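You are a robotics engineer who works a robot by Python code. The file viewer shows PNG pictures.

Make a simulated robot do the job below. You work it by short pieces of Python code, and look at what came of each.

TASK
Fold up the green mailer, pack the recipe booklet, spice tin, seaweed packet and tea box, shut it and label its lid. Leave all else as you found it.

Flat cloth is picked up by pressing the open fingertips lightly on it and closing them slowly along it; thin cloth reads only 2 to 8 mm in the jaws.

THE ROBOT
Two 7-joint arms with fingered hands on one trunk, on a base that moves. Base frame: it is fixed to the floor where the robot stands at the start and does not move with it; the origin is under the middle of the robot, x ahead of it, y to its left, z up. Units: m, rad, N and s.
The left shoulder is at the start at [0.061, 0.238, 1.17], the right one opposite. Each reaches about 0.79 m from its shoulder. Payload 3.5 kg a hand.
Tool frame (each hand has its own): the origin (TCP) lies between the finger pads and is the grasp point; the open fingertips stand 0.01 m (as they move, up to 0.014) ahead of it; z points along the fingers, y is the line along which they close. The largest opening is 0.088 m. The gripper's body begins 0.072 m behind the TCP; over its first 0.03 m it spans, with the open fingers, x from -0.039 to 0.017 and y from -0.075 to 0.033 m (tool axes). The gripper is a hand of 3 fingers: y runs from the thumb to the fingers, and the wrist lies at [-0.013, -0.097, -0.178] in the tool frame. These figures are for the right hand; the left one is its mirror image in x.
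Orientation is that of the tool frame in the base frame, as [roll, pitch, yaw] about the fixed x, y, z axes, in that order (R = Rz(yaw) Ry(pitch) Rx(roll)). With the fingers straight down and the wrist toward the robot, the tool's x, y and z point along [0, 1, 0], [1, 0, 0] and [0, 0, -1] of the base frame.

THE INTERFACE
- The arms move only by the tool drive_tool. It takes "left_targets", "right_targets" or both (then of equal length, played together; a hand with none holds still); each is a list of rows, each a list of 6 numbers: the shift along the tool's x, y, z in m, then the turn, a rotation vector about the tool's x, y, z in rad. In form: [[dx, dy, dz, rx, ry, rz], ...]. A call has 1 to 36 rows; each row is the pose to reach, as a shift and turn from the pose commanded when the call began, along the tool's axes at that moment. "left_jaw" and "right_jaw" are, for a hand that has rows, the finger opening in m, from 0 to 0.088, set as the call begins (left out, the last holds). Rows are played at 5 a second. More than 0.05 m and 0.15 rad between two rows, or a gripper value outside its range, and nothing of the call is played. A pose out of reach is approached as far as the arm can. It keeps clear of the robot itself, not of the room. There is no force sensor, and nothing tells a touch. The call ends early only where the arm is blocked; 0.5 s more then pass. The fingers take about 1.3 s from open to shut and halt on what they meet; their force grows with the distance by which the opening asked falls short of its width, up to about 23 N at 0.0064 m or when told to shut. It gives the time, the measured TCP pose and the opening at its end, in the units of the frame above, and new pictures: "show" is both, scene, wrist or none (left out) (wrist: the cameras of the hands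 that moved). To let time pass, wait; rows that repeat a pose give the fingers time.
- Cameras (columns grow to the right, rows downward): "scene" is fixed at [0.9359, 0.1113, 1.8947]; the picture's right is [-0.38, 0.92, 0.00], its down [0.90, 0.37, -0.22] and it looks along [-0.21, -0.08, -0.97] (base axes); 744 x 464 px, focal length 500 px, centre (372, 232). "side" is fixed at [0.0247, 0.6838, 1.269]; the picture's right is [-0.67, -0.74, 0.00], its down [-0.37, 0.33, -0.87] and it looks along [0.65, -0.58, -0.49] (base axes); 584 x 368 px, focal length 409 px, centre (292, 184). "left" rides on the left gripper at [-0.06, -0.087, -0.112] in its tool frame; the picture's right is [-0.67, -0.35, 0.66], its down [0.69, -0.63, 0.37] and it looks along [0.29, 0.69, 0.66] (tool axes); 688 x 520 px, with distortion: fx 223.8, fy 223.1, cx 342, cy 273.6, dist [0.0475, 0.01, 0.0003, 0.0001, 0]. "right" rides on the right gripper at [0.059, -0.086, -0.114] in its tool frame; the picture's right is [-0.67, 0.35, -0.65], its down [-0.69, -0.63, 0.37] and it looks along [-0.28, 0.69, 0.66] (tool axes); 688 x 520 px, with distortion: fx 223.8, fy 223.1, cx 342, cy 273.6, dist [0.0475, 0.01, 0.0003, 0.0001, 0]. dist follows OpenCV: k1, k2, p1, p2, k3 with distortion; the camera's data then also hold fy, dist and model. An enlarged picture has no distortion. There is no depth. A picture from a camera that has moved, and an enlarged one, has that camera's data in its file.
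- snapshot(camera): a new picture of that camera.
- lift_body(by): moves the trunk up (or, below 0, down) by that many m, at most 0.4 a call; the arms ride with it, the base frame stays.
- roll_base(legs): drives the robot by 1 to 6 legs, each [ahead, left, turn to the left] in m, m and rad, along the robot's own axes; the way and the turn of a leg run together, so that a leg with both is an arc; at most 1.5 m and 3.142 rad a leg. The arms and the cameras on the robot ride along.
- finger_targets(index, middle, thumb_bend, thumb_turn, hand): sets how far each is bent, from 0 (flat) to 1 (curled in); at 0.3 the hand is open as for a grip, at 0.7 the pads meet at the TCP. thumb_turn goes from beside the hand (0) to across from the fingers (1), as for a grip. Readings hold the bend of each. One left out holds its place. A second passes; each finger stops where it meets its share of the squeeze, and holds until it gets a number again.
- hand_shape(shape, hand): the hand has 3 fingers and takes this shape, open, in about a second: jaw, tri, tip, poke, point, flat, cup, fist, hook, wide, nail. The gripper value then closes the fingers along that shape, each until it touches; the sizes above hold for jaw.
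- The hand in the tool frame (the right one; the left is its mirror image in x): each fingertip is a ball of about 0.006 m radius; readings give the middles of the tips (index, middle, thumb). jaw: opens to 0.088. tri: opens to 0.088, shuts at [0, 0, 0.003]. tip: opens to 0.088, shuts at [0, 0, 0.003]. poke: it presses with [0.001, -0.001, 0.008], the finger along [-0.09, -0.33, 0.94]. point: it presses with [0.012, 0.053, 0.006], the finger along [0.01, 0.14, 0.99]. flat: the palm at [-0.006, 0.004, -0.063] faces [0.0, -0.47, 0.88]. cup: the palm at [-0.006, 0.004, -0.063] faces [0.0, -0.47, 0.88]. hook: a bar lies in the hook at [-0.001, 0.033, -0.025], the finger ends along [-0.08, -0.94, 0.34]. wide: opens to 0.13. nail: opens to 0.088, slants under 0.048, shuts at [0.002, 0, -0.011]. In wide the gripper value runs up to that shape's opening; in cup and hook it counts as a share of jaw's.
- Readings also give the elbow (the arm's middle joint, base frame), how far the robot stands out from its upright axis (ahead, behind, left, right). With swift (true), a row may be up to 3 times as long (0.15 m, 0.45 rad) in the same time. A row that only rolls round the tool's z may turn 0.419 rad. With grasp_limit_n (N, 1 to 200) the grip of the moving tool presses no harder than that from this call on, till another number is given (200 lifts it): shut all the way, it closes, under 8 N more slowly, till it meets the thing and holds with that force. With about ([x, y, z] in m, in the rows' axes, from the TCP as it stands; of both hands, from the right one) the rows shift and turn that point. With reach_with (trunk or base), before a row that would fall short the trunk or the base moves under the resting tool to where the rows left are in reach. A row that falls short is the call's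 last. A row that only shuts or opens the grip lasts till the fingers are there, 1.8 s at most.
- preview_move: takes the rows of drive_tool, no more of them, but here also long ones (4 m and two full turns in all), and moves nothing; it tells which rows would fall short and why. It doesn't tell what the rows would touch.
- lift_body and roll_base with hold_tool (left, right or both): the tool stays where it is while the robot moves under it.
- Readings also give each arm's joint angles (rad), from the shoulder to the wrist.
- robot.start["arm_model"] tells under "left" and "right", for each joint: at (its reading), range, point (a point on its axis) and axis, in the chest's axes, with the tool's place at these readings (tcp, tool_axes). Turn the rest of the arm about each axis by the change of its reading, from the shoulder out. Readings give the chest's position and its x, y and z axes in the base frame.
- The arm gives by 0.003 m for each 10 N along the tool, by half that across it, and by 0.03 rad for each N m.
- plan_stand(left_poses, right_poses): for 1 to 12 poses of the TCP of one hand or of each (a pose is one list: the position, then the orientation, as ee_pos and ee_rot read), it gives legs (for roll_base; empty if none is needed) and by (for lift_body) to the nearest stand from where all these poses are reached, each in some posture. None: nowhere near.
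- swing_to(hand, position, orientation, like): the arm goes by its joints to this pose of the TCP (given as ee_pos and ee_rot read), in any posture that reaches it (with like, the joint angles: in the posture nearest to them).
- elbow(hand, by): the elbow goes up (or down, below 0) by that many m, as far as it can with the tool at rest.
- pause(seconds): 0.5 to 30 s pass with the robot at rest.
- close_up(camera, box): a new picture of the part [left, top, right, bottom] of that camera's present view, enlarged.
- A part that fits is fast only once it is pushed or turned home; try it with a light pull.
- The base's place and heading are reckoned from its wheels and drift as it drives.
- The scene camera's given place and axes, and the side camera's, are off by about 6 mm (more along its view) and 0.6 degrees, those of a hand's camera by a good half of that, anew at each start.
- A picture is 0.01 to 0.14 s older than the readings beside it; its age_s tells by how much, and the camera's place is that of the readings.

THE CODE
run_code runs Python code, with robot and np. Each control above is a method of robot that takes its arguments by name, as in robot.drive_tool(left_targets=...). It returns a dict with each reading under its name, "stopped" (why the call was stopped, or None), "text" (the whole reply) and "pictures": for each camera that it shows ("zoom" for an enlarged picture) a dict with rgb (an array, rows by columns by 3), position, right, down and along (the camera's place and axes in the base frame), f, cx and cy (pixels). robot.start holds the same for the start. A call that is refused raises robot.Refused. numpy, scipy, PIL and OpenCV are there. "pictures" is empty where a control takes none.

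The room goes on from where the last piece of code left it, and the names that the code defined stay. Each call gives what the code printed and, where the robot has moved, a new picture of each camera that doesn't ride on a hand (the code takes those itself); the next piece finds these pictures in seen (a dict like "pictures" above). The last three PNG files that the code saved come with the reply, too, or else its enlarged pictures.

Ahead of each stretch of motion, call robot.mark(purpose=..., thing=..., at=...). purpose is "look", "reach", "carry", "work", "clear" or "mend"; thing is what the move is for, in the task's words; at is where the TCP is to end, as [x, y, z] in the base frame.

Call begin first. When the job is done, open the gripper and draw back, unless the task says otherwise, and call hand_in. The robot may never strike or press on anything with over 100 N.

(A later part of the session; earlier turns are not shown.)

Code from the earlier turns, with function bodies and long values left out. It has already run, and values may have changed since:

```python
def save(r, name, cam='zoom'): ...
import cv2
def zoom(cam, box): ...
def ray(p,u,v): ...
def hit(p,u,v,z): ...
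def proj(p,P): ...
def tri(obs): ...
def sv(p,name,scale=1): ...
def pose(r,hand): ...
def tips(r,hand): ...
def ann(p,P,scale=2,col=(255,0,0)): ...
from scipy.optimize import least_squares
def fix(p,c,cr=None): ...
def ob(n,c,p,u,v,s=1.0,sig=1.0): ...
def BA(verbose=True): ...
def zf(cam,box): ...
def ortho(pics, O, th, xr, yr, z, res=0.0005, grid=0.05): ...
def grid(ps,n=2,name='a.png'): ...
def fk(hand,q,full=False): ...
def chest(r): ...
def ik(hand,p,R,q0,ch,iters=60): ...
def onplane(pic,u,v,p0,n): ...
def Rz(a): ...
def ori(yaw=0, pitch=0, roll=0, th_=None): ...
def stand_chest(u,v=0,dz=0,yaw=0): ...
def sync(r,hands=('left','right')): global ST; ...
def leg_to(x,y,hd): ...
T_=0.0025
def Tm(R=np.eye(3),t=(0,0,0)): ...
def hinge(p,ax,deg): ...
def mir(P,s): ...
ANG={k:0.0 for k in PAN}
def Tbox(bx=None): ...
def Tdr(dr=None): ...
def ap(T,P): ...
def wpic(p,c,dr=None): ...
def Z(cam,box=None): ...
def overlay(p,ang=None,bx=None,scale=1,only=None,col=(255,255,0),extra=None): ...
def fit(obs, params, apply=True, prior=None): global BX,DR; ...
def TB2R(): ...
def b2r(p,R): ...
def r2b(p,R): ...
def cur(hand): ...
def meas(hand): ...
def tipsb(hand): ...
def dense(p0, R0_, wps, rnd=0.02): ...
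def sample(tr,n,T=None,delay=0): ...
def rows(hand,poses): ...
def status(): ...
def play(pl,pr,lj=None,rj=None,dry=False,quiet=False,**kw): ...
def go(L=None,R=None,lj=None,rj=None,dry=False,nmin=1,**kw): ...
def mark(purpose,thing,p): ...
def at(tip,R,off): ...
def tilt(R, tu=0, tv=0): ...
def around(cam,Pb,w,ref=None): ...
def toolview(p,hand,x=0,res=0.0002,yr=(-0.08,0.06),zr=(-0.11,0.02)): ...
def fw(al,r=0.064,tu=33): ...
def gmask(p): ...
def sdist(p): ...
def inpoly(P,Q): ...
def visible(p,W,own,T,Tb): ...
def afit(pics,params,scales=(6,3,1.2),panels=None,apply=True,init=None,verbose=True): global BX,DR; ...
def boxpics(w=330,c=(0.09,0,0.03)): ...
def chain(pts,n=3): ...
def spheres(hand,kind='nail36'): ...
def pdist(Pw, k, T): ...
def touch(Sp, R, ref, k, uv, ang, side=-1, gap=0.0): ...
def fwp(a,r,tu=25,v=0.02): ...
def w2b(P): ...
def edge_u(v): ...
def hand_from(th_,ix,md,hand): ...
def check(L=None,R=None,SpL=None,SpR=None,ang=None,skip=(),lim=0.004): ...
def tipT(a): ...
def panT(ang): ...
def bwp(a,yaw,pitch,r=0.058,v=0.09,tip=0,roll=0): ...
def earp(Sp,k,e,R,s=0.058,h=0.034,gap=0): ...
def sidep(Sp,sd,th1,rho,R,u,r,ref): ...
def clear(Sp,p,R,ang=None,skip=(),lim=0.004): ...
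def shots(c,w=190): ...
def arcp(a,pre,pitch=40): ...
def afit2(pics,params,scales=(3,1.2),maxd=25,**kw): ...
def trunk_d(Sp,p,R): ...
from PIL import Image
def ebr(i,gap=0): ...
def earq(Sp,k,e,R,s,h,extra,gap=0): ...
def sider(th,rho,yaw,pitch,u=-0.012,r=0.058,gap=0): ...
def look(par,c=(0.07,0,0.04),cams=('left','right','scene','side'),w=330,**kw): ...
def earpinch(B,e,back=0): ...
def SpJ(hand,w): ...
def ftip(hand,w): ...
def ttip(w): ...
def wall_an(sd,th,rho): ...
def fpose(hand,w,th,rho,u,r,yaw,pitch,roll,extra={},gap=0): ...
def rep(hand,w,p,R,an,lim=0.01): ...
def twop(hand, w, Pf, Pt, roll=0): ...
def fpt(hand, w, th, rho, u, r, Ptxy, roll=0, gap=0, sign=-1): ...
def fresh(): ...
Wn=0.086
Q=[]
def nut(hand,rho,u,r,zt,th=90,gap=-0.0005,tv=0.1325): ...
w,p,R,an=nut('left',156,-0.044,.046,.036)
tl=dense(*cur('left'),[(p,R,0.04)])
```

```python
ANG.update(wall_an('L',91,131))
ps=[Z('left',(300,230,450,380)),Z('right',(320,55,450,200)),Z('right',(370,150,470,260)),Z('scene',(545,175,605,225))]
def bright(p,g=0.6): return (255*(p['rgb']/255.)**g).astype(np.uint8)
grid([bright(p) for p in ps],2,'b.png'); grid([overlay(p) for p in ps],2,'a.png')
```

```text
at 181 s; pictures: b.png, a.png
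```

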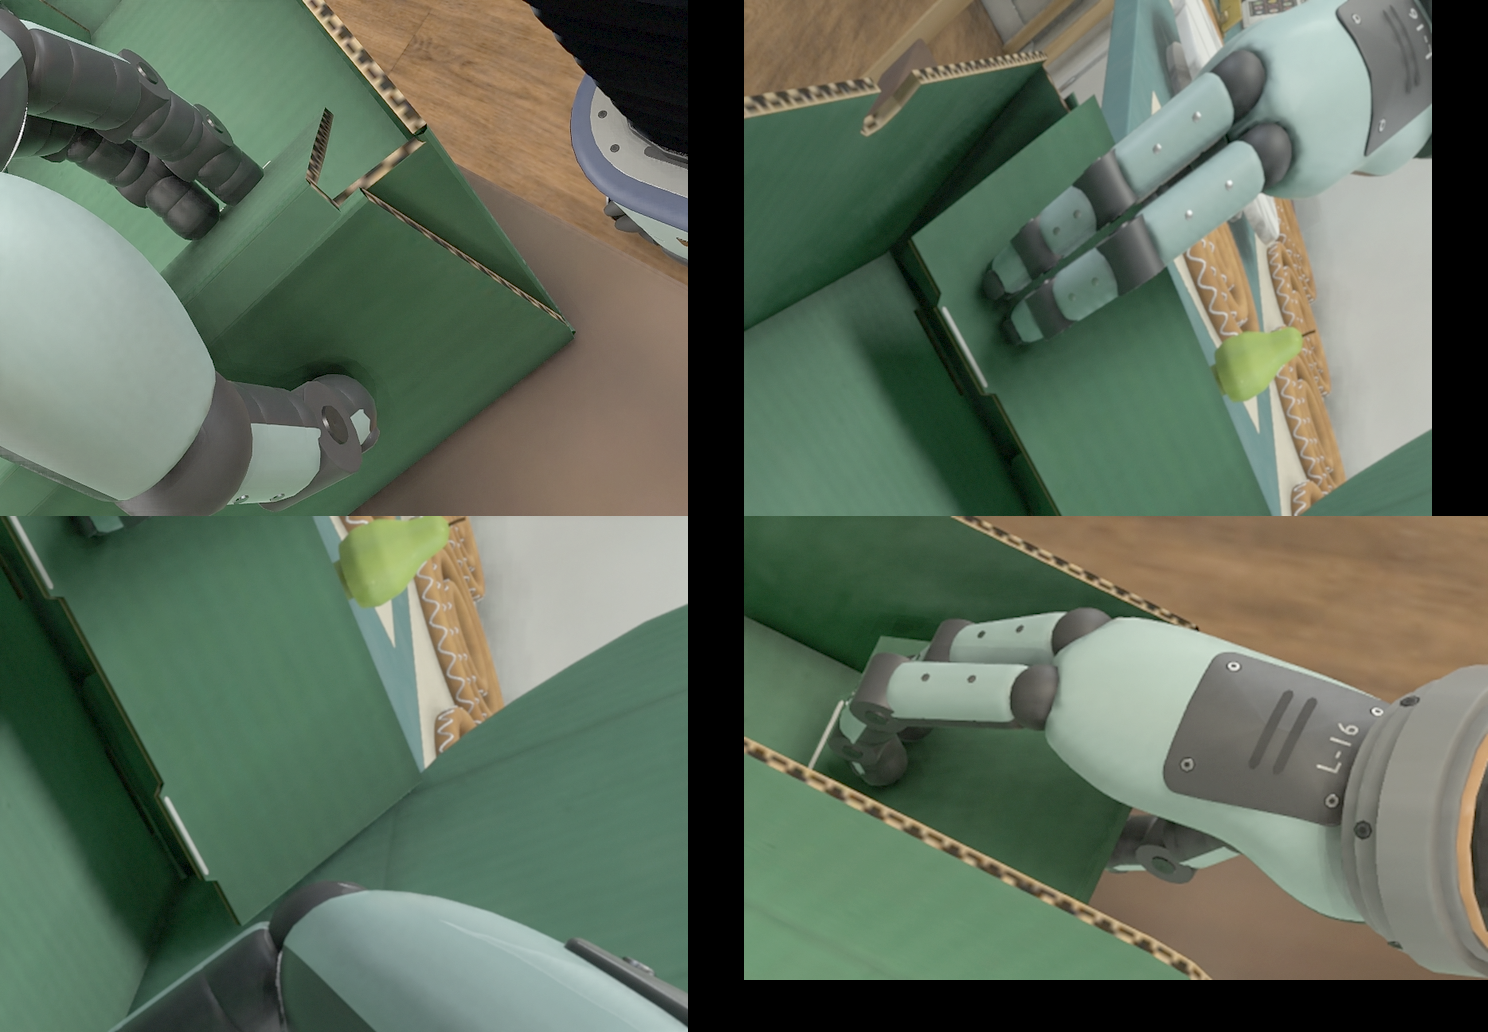

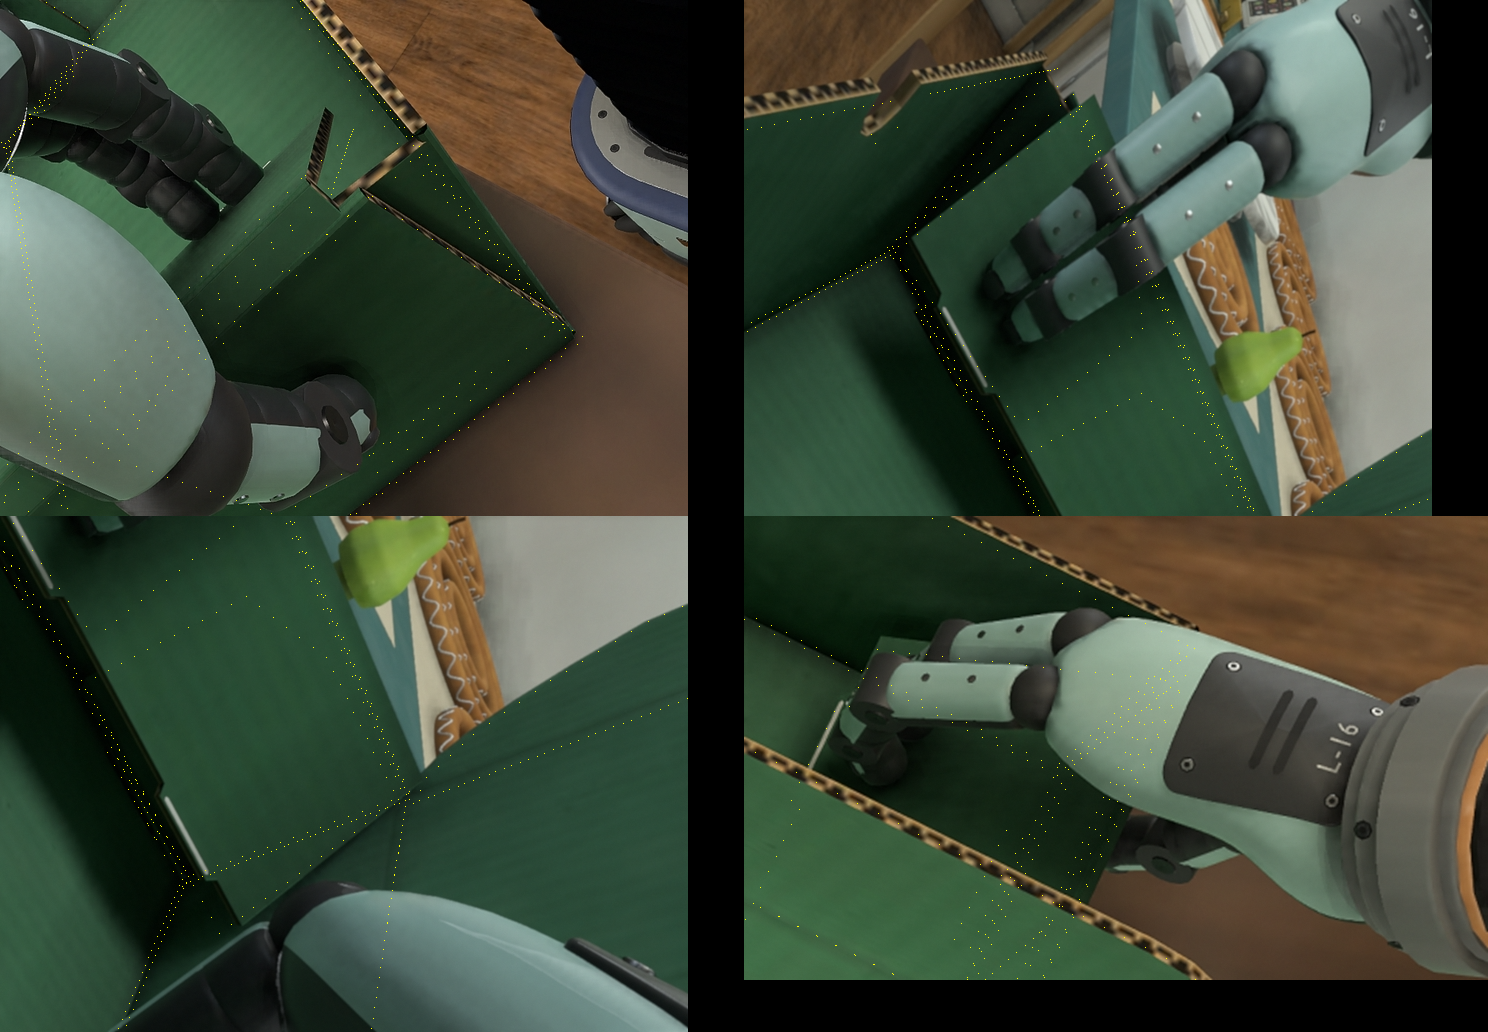

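```python
obs=[(ps[0],'iL',(-0.0765,0.2055,-T_),(307,180)),(ps[0],'iL',(-0.0735,0.2787,-T_),(326,108)),(ps[0],'sL',(-0.0765,0.199,-T_),(337,208)),(ps[0],'oL',(-0.0805,0.199,-T_),(361,192)),
(ps[1],'iL',(-0.0735,0.2787,-T_),(168,237)),(ps[1],'iL',(-0.0765,0.2055,-T_),(349,97)),(ps[1],'oL',(-0.0805,0.199,0),(326,95)),(ps[2],'iL',(0.0765,0.2055,-T_),(424,254)),(ps[2],'iL',(0.0735,0.2787,-T_),(243,406)),
(ps[0],'F',(-0.154,0.1205,-T_),(428,127)),(ps[1],'F',(-0.154,0.1205,0),(300,60)),(ps[0],'base',(-0.0805,0.1245,-T_),(574,335))]
def mfit(obs,names,x0,extra=0):
    def res(x):
        an={**ANG,**dict(zip(names,x))}; T=panT(an); Tb=Tbox(); d=x[len(names):len(names)+3]/1000
        return np.concatenate([proj(p,ap(Tb,ap(T[k],P)+d))[0]-q for p,k,P,q in obs]+[d*1000*1.0])
    s=least_squares(res,np.r_[x0,0,0,0],loss='soft_l1',f_scale=4); print(dict(zip(names,s.x.round(1))),'shift mm',s.x[len(names):].round(1)); print(s.fun[:-3].reshape(-1,2).round(0).tolist()); return s.x
x=mfit(obs,['oL','sL','iL','F'],[90,30,100,82])
pz=Z('left',(345,245,415,305)); grid([bright(pz)],1,'b.png')
```

```text
{'oL': np.float64(91.7), 'sL': np.float64(-1.5), 'iL': np.float64(128.9), 'F': np.float64(79.6)} shift mm [ 0.3 -3.8 -0.5]
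[[-1.0, 0.0], [1.0, 1.0], [5.0, 0.0], [1.0, -2.0], [2.0, 1.0], [5.0, -2.0], [-1.0, 3.0], [4.0, 16.0], [2.0, 8.0], [1.0, -2.0], [4.0, 2.0], [5.0, -2.0]]
at 181 s; pictures: b.png
```

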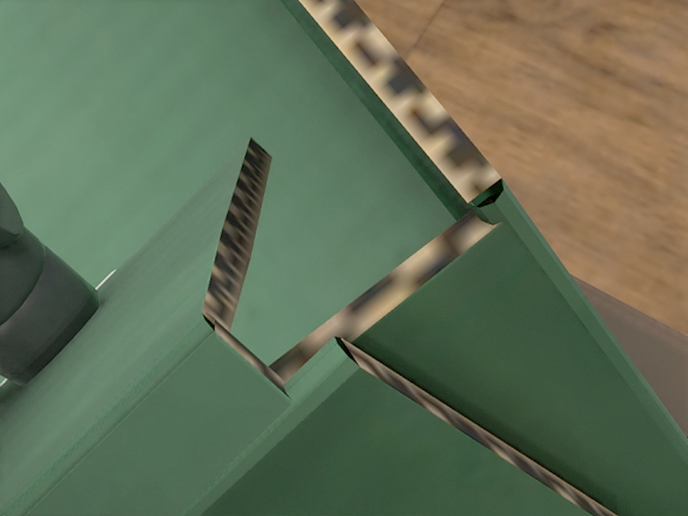

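```python
def ray_b(p,x,y):
    d=p['along']+(x-p['cx'])/p['f']*p['right']+(y-p['cy'])/p['f']*p['down']; Ti=np.linalg.inv(Tbox()); return ap(Ti,p['position']).ravel(),Ti[:3,:3]@d
def onplane(p,x,y,ax,val):
    o,d=ray_b(p,x,y); return o+d*(val-o[ax])/d[ax]
print('cam',ray_b(pz,0,0)[0])
for du in(0,0.001,-0.001):
    print(du)
    for nm,(x,y),u in(('outer top outface',(358,365),-.0805),('outer top inface',(337,338),-.0805),('outer low',(610,515),-.0805),('strip root out',(288,398),-.0765),('strip end out',(215,330),-.0765),('inner root out',(205,316),-.0765),('inner root in',(228,331),-.0765),('inner end out',(250,139),-.0735),('inner end in',(271,157),-.0735)):
        print('  ',nm,(onplane(pz,x,y,0,u+du)*1000).round(1))
im=cv2.resize(bright(pz)[280:430,170:400],None,fx=5,fy=5,interpolation=cv2.INTER_CUBIC); Image.fromarray(im).save('b.png')
```

```text
cam [-0.1044  0.1925  0.1594]
0
   outer top outface [-80.5 121.5  74.6]
   outer top inface [-80.5 119.4  75.2]
   outer low [-80.5 119.7  42.6]
   strip root out [-76.5 121.5  76.7]
   strip end out [-76.5 118.2  81.5]
   inner root out [-76.5 117.   81.7]
   inner root in [-76.5 117.2  79.6]
   inner end out [-73.5  61.9  37.8]
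   inner end in [-73.5  62.8  35.1]
0.001
   outer top outface [-79.5 118.6  71.1]
   outer top inface [-79.5 116.4  71.7]
   outer low [-79.5 116.6  37.7]
   strip root out [-75.5 119.   73.7]
   strip end out [-75.5 115.5  78.7]
   inner root out [-75.5 114.3  78.9]
   inner root in [-75.5 114.5  76.8]
   inner end out [-72.5  57.6  33.8]
   inner end in [-72.5  58.6  31.1]
-0.001
   outer top outface [-81.5 124.5  78.2]
   outer top inface [-81.5 122.5  78.7]
   outer low [-81.5 122.7  47.5]
   strip root out [-77.5 124.   79.6]
   strip end out [-77.5 120.8  84.3]
   inner root out [-77.5 119.8  84.5]
   inner root in [-77.5 119.9  82.5]
   inner end out [-74.5  66.1  41.7]
   inner end in [-74.5  67.   39.1]
at 181 s; pictures: b.png
```

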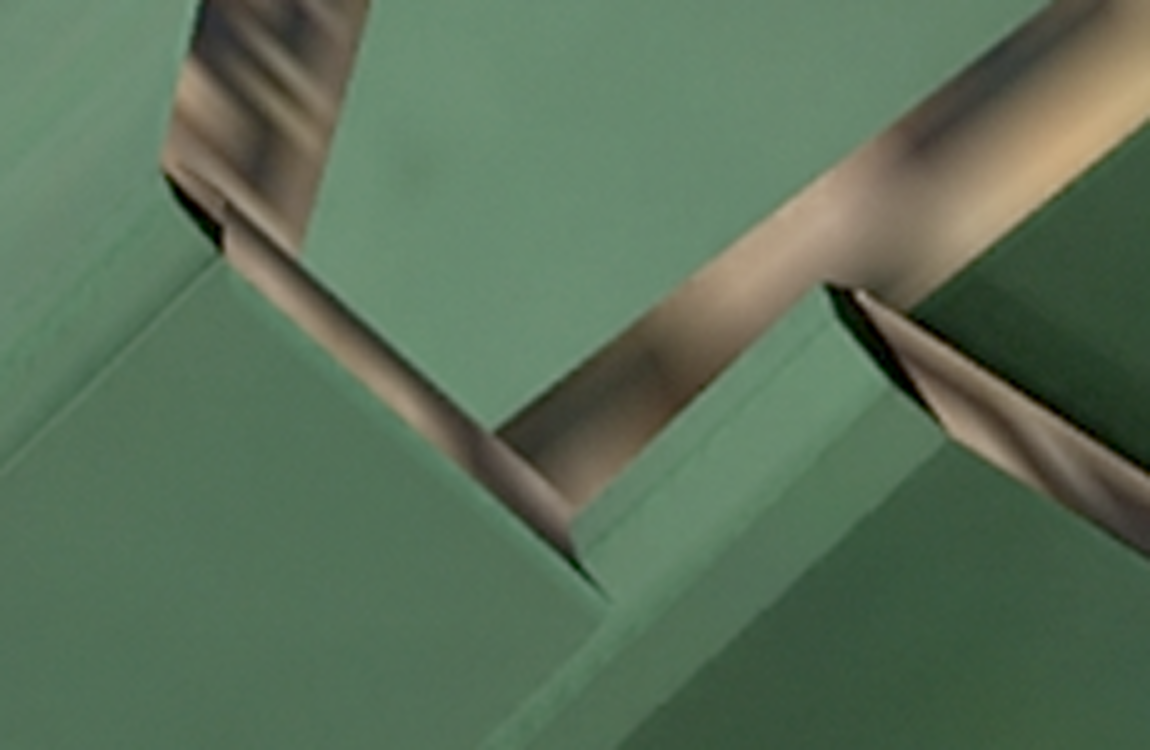

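```python
def wall_an(sd,th,rho):
    i=min(95,0.74*rho) if rho>20 else rho/2
    if rho>165: i=95-5*(rho-165)/15
    return {'o'+sd:th,'s'+sd:rho-i,'i'+sd:i}
ANG.update(wall_an('L',91,129)); ANG['F']=81
print('present',clear(SpJ('left',0.054),*meas('left'),lim=0.006))
W3=0.072; Sp3=SpJ('left',W3)
def fF(rho,r,yaw,pitch,roll,F_=90,gap=0,gF=0):
    u=-0.02
    for _ in range(6):
        p,R,an=fpose('left',W3,90,rho,u,r,yaw,pitch,roll,{'F':F_,'eFL':90},gap=gap)
        T=panT({**ANG,**an}); W=p+Sp3[:10,:3]@R.T; Wl=ap(np.linalg.inv(T['F']),W)
        dd=np.hypot(np.maximum(-0.154-Wl[:,0],0),np.maximum(-T_-Wl[:,2],0)); d=np.where(Wl[:,2]<-T_,dd,np.where(Wl[:,0]>-0.154,-T_-Wl[:,2],np.hypot(-0.154-Wl[:,0],0)))-Sp3[:10,3]
        u+=(d.min()-gF)*0.95
    return p,R,an
TR=[]
for rho,uf,r,y,pt,ro in((114,-0.046,0.050,-86,14,0),(108,-0.050,0.047,-62,14,0),(106,-0.051,0.046,-42,14,0),(106,-0.045,0.046,-24,14,2)):
    p,R,an=fpose('left',W3,90,rho,uf,r,y,pt,ro,gap=-0.001); TR.append((p,R)); print(rho,y); rep('left',W3,p,R,an,0.015)
PU=[]
for rho,r,y,pt,ro in((107,.046,-18,13,3),(125,.046,-14,8,6),(145,.046,-9,4,10),(163,.045,-5,2,13),(180,.044,-2,2,15)):
    p,R,an=fF(rho,r,y,pt,ro); PU.append((p,R)); print(rho); rep('left',W3,p,R,an,0.012)
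go([(p,R,0.03) for p,R in TR+PU],None,dry=True)
```

```text
present {'iL': (-2.9, 19)}
114 -86
  tcp [-0.0509  0.113   0.0581] f [-0.046  0.072  0.065] t [-0.054  0.153  0.047] {'iL': (-1.0, 29)} (0.206, 19)
108 -62
  tcp [-0.0711  0.1089  0.065 ] f [-0.05   0.074  0.072] t [-0.09   0.145  0.054] {'iL': (-1.0, 29)} (0.197, 38)
106 -42
  tcp [-0.0829  0.1002  0.0674] f [-0.051  0.074  0.075] t [-0.113  0.127  0.056] {'iL': (-1.0, 29)} (0.139, 38)
106 -24
  tcp [-0.0834  0.089   0.0675] f [-0.045  0.074  0.075] t [-0.121  0.106  0.056] {'iL': (-1.0, 29)} (0.084, 38)
107
  tcp [-0.0477  0.0846  0.0684] f [-0.008  0.074  0.075] t [-0.086  0.097  0.058] {'F': (0.0, 9), 'iL': (0.0, 29)} (0.088, 38)
125
  tcp [-0.0467  0.0841  0.0589] f [-0.006  0.076  0.062] t [-0.087  0.094  0.052] {'F': (0.0, 6), 'iL': (0.0, 29)} (0.082, 38)
145
  tcp [-0.0491  0.0863  0.0474] f [-0.007  0.082  0.048] t [-0.091  0.093  0.043] {'F': (0.0, 4), 'iL': (0.0, 29)} (0.077, 38)
163
  tcp [-0.0521  0.0926  0.0386] f [-0.01   0.092  0.038] t [-0.094  0.097  0.036] {'F': (0.0, 3), 'iL': (0.0, 29)} (0.076, 38)
180
  tcp [-0.0543  0.1017  0.0312] f [-0.013  0.103  0.03 ] t [-0.096  0.104  0.028] {'F': (0.0, 2), 'eFL': (3.5, 29), 'eBL': (11.8, 26), 'oL': (6.5, 29), 'sL': (10.2, 22), 'iL': (0.0, 29)} (0.078, 38)
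22 rows every row is in reach
left fingertips at the last pose, as now bent (base frame): [[0.506, 0.379, 0.812], [0.51, 0.392, 0.816], [0.451, 0.391, 0.812]]
at 181 s; pictures: scene, side
```

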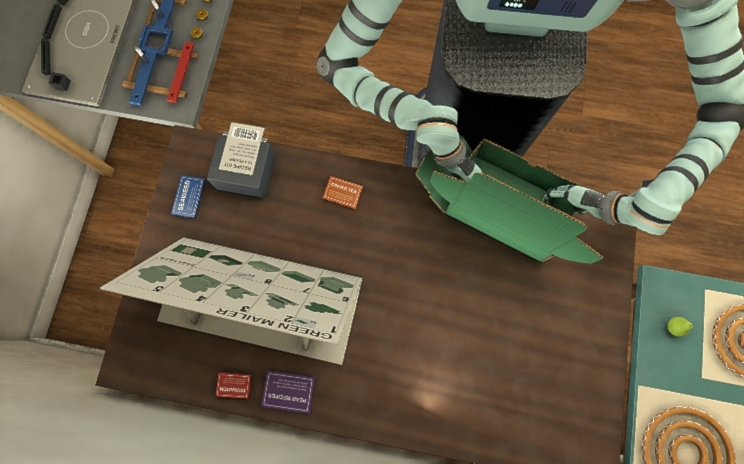

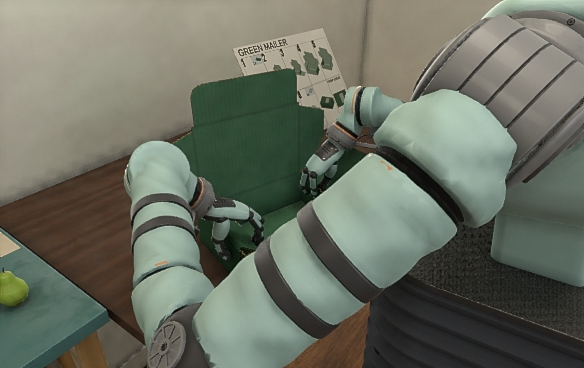

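```python
mark('mend','mailer front wall',PU[0][0])
go([(p,R,0.035) for p,R in TR]+[PU[0]+(0.014,)],None,lj=W3)
ANG.update(wall_an('L',89,107)); ANG['F']=89
ps=look(['BX','F','B','oL','iL','eFR','oR'])
```

```text
16 rows; clock 184.7
left tcp [-0.0484  0.0862  0.0686] err mm [-0.8  1.6  0.3] rad [-0.005 -0.001 -0.004] open 0.0738 bend [0.38, 0.34, 0.37, 0.98] 
    tips [[-0.0121, 0.0696, 0.0734], [-0.0024, 0.0805, 0.0765], [-0.0886, 0.0992, 0.0564]] 
    q [0.049, 0.415, -0.283, 2.33, 0.915, -1.445, 0.281] elb [-0.435  0.17   0.101]
right tcp [ 0.0249 -0.1151  0.042 ] err mm [-2.3  1.6  4.6] rad [-0.003 -0.006  0.001] open 0.0002 bend [0.71, 0.71, 0.68, 1.0] 
    tips [[0.0199, -0.1144, 0.0383], [0.0352, -0.1142, 0.0417], [0.0259, -0.1231, 0.0403]] 
    q [0.372, 0.588, -0.63, 2.201, 1.063, -1.525, 0.206] elb [-0.066 -0.478  0.138]
BX [ 0.5212  0.2769 -0.1035] {'F': 93.4, 'B': 89.4, 'oL': 89.4, 'iL': 79.2, 'eFR': 97.8, 'oR': 54.5} unfit []
at 185 s; pictures: scene, side, a.png
```

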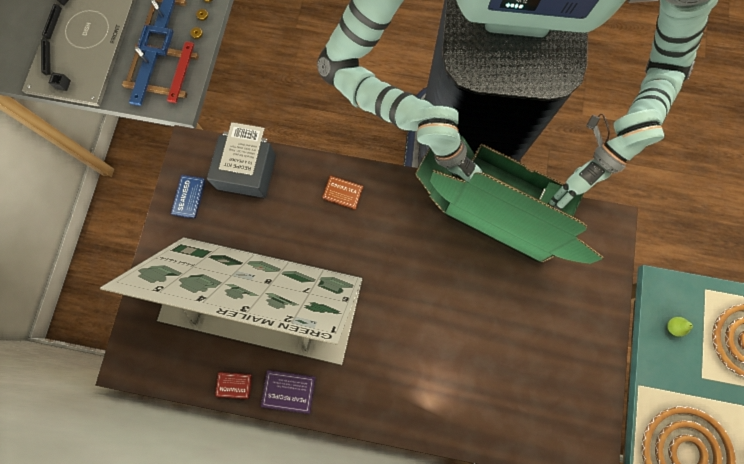

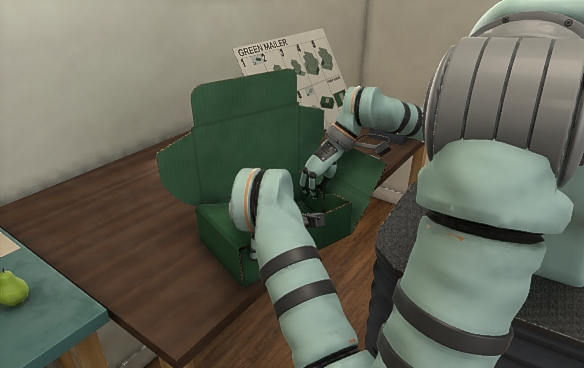

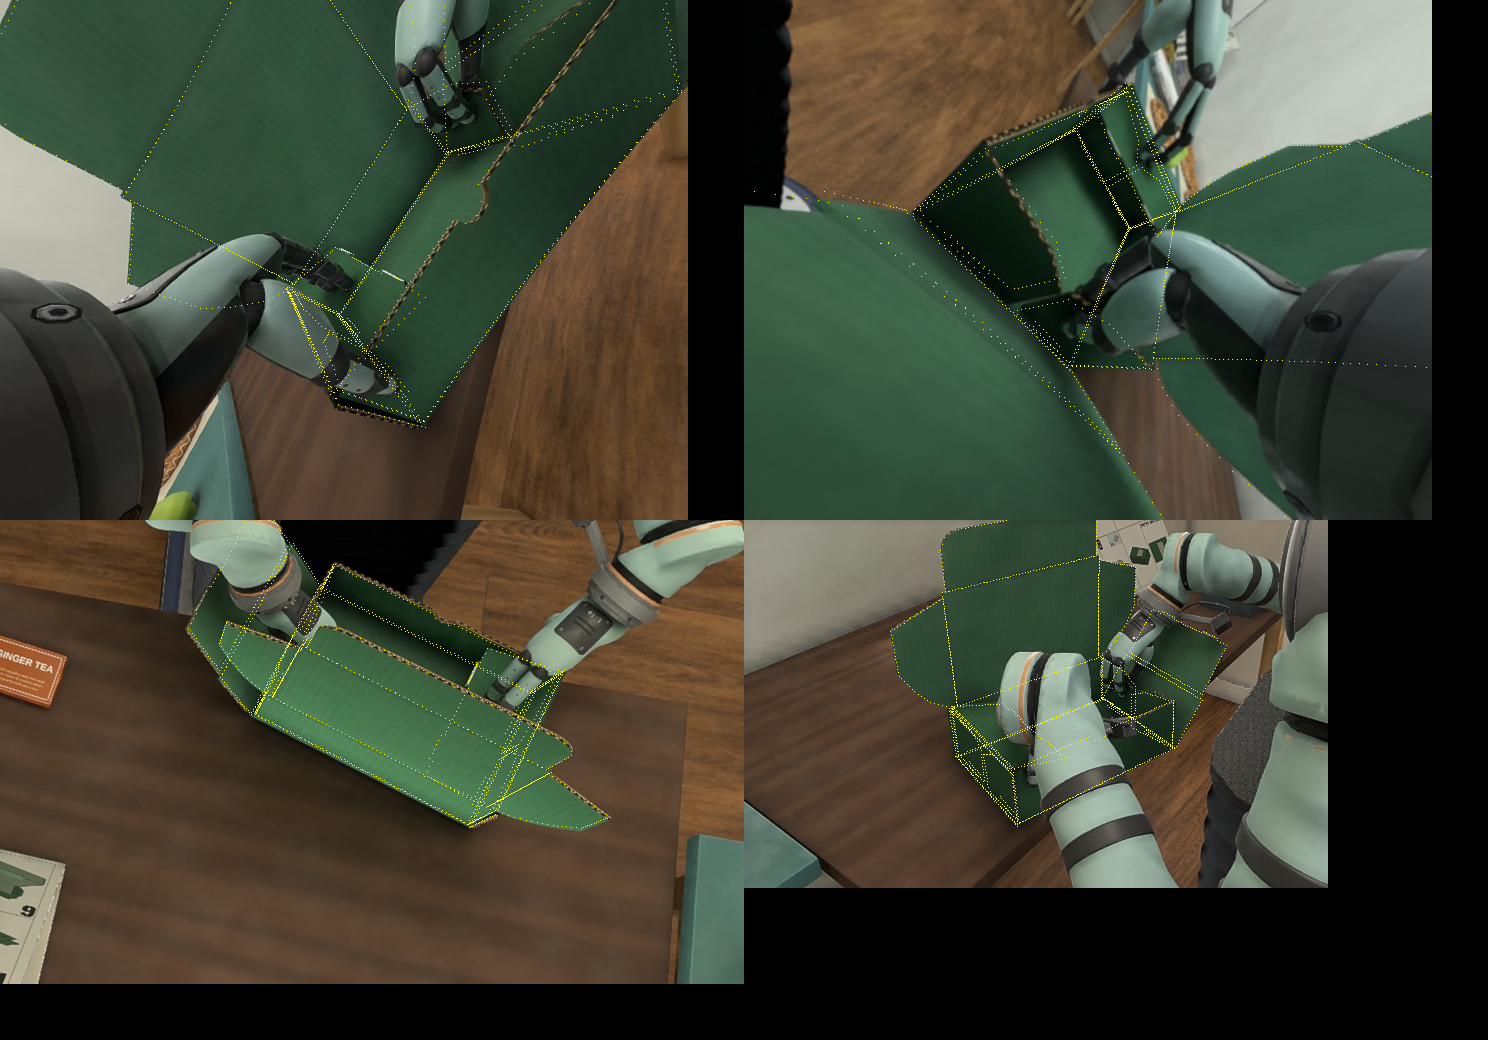

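```python
ANG['eFR']=89
PU=[]
for rho,r,y,pt,ro in((125,.046,-14,8,6),(150,.046,-8,4,11)):
    p,R,an=fF(rho,r,y,pt,ro,gF=0.003); PU.append((p,R))
mark('work','mailer left inner wall',PU[-1][0])
go([(p,R,0.009) for p,R in PU],None)
ANG.update(wall_an('L',88,150)); ANG['F']=90
ps=look(['BX','F','B','oL','sL','oR'])
```

```text
11 rows; clock 187.6
left tcp [-0.0525  0.0882  0.0451] err mm [0.4 0.5 1.1] rad [ 0.    -0.002 -0.002] open 0.069 bend [0.4, 0.35, 0.41, 0.99] 
    tips [[-0.014, 0.0784, 0.0429], [-0.0069, 0.0899, 0.0465], [-0.0908, 0.0938, 0.0392]] 
    q [0.056, 0.278, -0.41, 2.318, 0.585, -1.696, 0.482] elb [-0.414  0.129  0.087]
right tcp [ 0.0255 -0.1146  0.0421] err mm [-2.4  1.5  4.7] rad [-0.001 -0.006  0.004] open 0.0002 bend [0.71, 0.71, 0.68, 1.0] 
    tips [[0.0226, -0.1131, 0.0384], [0.0357, -0.1137, 0.0418], [0.0265, -0.1226, 0.0403]] 
    q [0.372, 0.588, -0.63, 2.201, 1.063, -1.525, 0.206] elb [-0.065 -0.478  0.138]
BX [ 0.5214  0.2768 -0.1054] {'F': 86.1, 'B': 89.4, 'oL': 90.5, 'sL': 55.0, 'oR': 54.5} unfit []
at 188 s; pictures: scene, side, a.png
```

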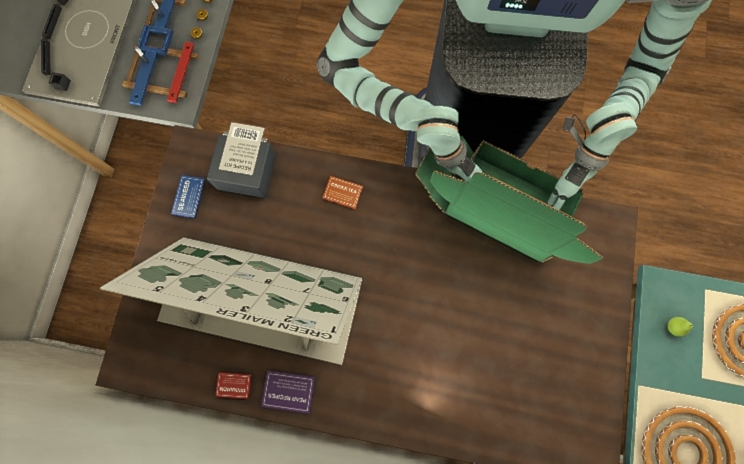

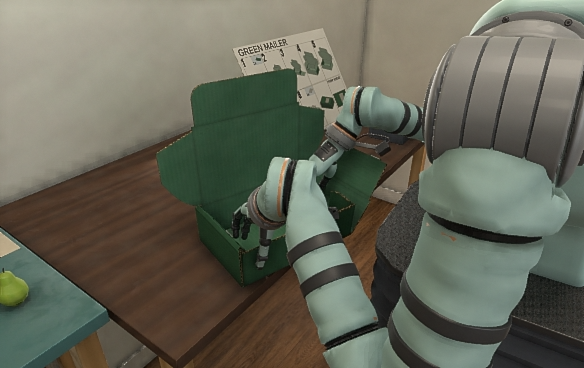

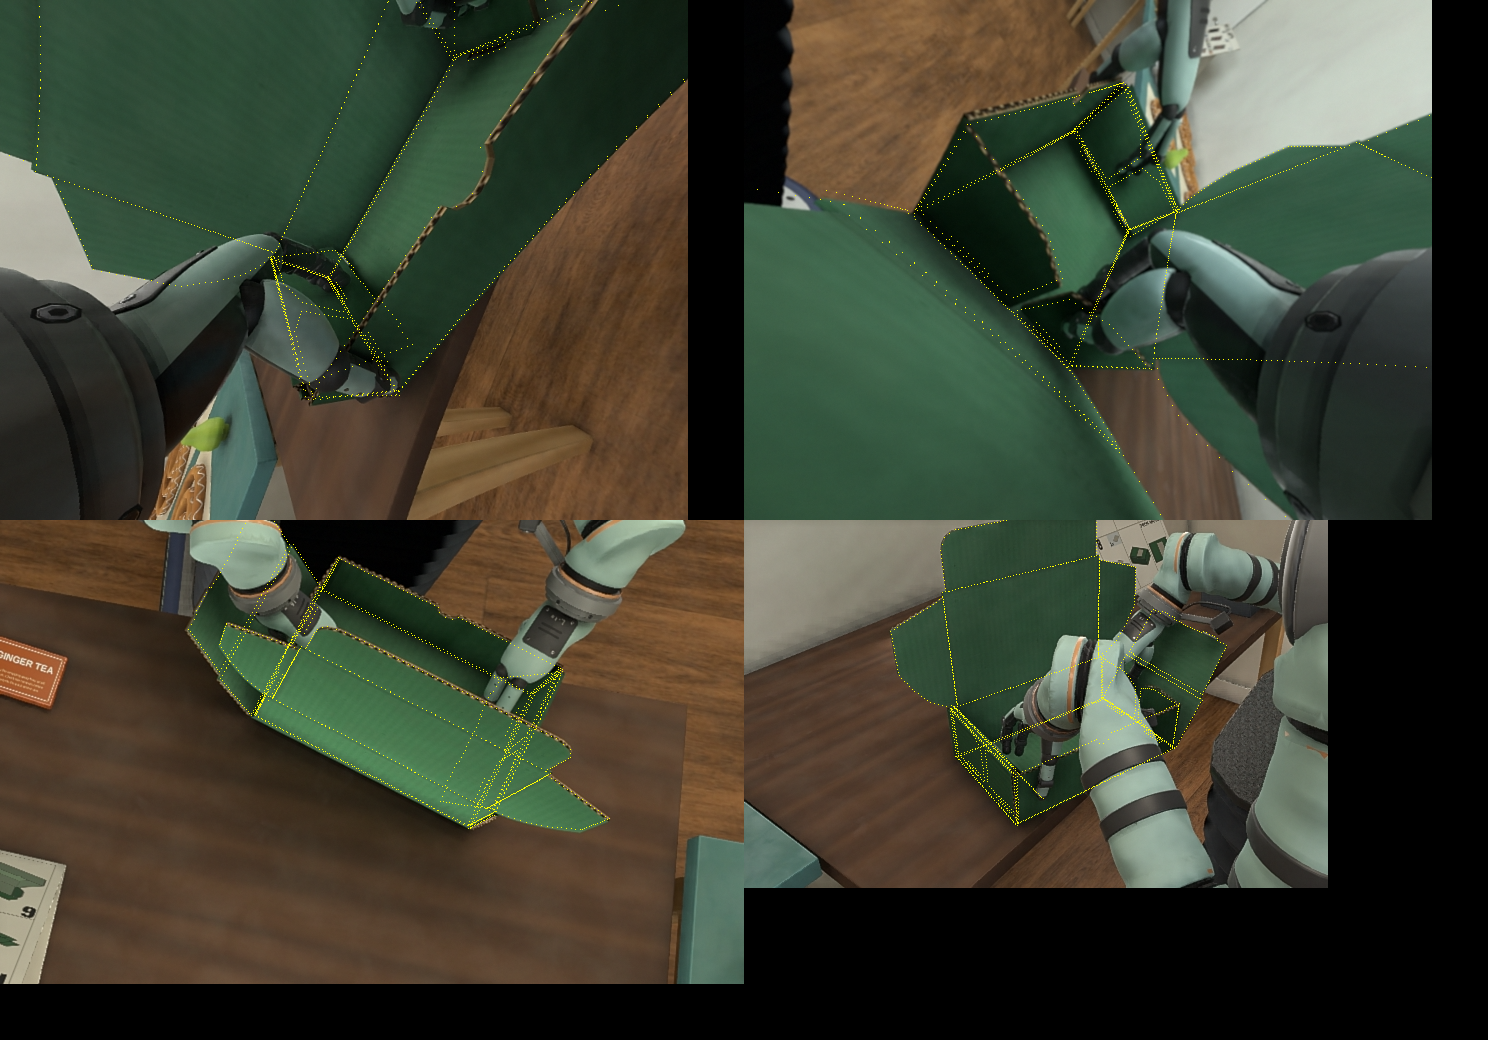

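```python
PU=[]
for rho,r,y,pt,ro,g in((165,.046,-5,2,13,0),(180,.046,-2,2,15,-0.0025)):
    p,R,an=fF(rho,r,y,pt,ro,gap=g,gF=0.0005); PU.append((p,R)); print(p)
mark('work','mailer left inner wall',PU[-1][0])
r=go([(p,R,0.006) for p,R in PU],None)
print(r['text'][:300])
ANG.update(wall_an('L',90,178)); ANG['F']=88
ps=look(['BX','F','B','oL','oR'])
pz=[Z('right',(315,110,405,245)),Z('left',(280,220,420,420))]; grid([bright(p,0.5) for p in pz],2,'b.png')
```

```text
[-0.0534  0.0935  0.0365]
[-0.0564  0.1042  0.0292]
8 rows; clock 189.6
left tcp [-0.056   0.104   0.0314] err mm [ 0.4 -0.2  2.3] rad [-0.004 -0.007 -0.011] open 0.0685 bend [0.4, 0.33, 0.41, 0.99] 
    tips [[-0.0168, 0.0984, 0.0277], [-0.0099, 0.1098, 0.0321], [-0.0949, 0.1068, 0.0273]] 
    q [0.04, 0.26, -0.431, 2.281, 0.447, -1.703, 0.527] elb [-0.422  0.119  0.089]
right tcp [ 0.0253 -0.1148  0.0421] err mm [-2.6  1.1  4.7] rad [-0.001 -0.006  0.004] open 0.0002 bend [0.71, 0.71, 0.68, 1.0] 
    tips [[0.0209, -0.1143, 0.0384], [0.0356, -0.1133, 0.0418], [0.0263, -0.1228, 0.0404]] 
    q [0.372, 0.586, -0.63, 2.201, 1.063, -1.525, 0.206] elb [-0.064 -0.478  0.138]
clock: 189.6
left_ee_pos: [0.471, 0.3889, 0.8143]
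left_ee_rot: [3.098, -0.258, 1.442]
left_opening: 0.0685
left_shape: jaw
left_bend: [0.4, 0.33, 0.41, 0.99]
left_fingertips: [[-0.0051, 0.0392, 0.0042], [0.0073, 0.0458, 0.0033], [0.0003, -0.0391, 0.0027]]
left_joint angles: [0.04, 0.26, -0.431, 2.28
BX [ 0.5226  0.28   -0.1132] {'F': 86.4, 'B': 89.5, 'oL': 91.9, 'oR': 54.0} unfit []
at 190 s; pictures: scene, side, a.png, b.png
```

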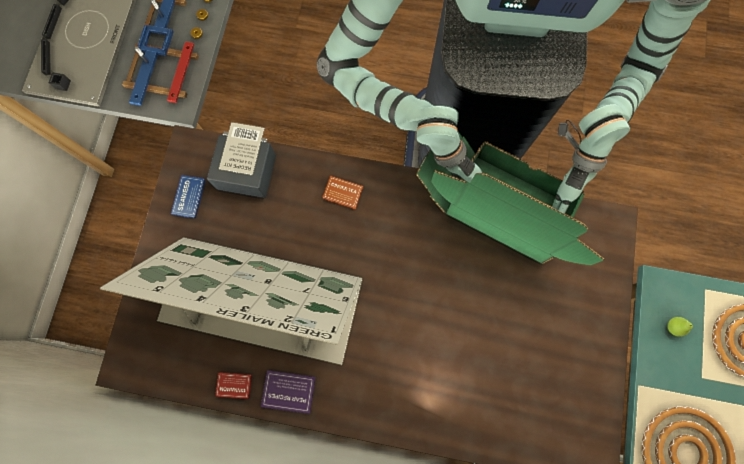

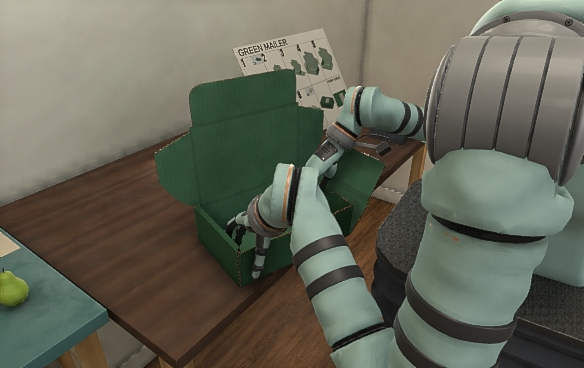

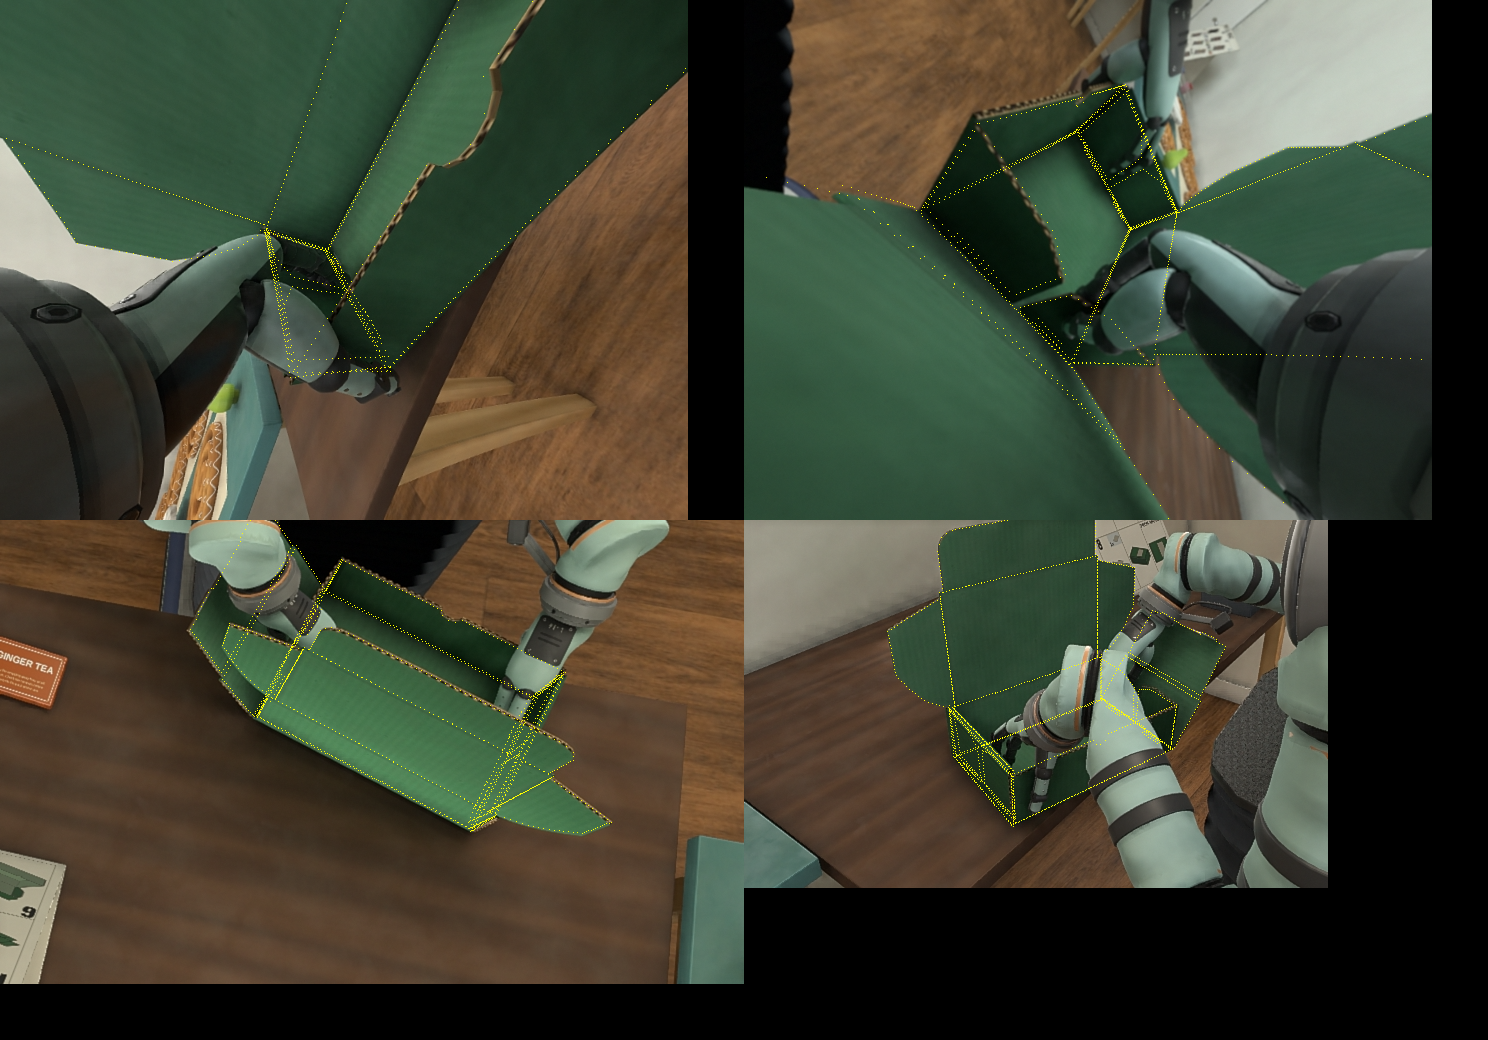

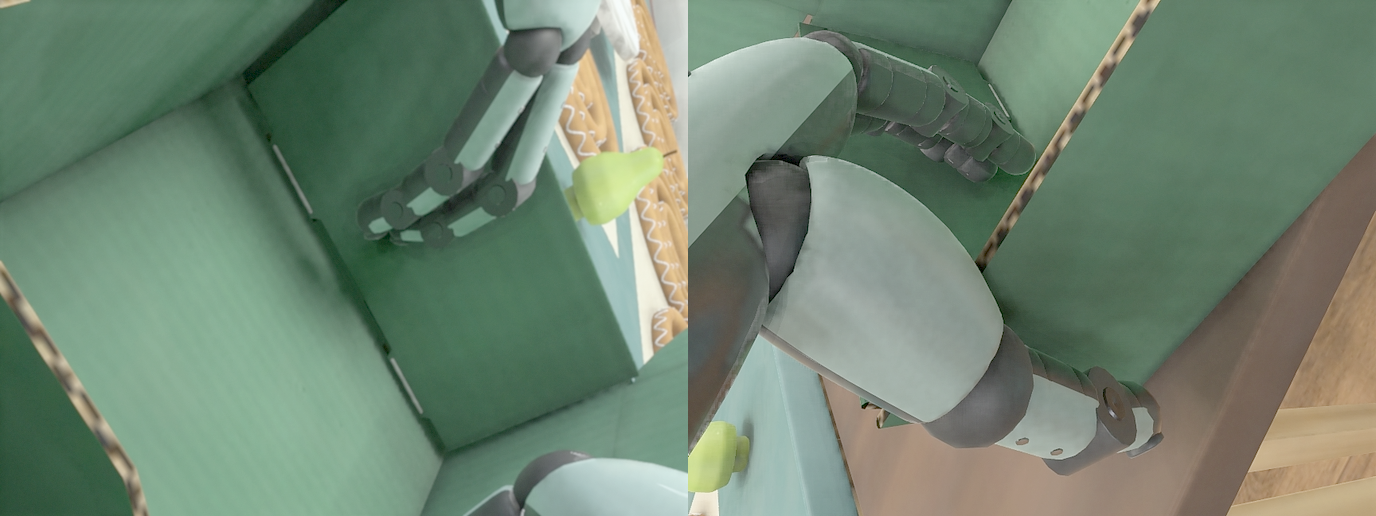

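```python
pl,Rl=cur('left'); pr,Rr=cur('right'); print(pl,pr)
tl=dense(pl,Rl,[(pl+[0.001,0.0065,-0.003],Rl,0.003)]); tr=dense(pr,Rr,[(pr+[0,0,-0.004],Rr,0.004)])
r=play(sample(tl,5,3,1),sample(tr,5,1))
ps=look(['BX','F','B','oL','oR'])
pz=[Z('right',(315,110,405,245)),Z('left',(310,225,380,290))]; grid([bright(p,0.5) for p in pz],2,'b.png')
```

```text
[-0.0581  0.1004  0.0292] [ 0.0279 -0.1191  0.0375]
5 rows; clock 191.1
left tcp [-0.0576  0.1039  0.0308] err mm [-0.6 -3.1  4.7] rad [-0.006 -0.012 -0.016] open 0.0691 bend [0.42, 0.34, 0.4, 0.98] 
    tips [[-0.0207, 0.0984, 0.0278], [-0.0114, 0.1088, 0.0314], [-0.0943, 0.1049, 0.0259]] 
    q [0.042, 0.272, -0.421, 2.271, 0.457, -1.681, 0.518] elb [-0.423  0.12   0.088]
right tcp [ 0.0259 -0.1186  0.041 ] err mm [-2.   0.5  7.6] rad [ 0.001 -0.007  0.004] open 0.0002 bend [0.71, 0.71, 0.68, 1.0] 
    tips [[0.0215, -0.1181, 0.0373], [0.0375, -0.1164, 0.04], [0.027, -0.1266, 0.0393]] 
    q [0.37, 0.585, -0.632, 2.196, 1.056, -1.517, 0.201] elb [-0.062 -0.485  0.136]
BX [ 0.5232  0.2795 -0.1182] {'F': 87.0, 'B': 89.6, 'oL': 90.5, 'oR': 54.1} unfit []
at 191 s; pictures: scene, side, a.png, b.png
```

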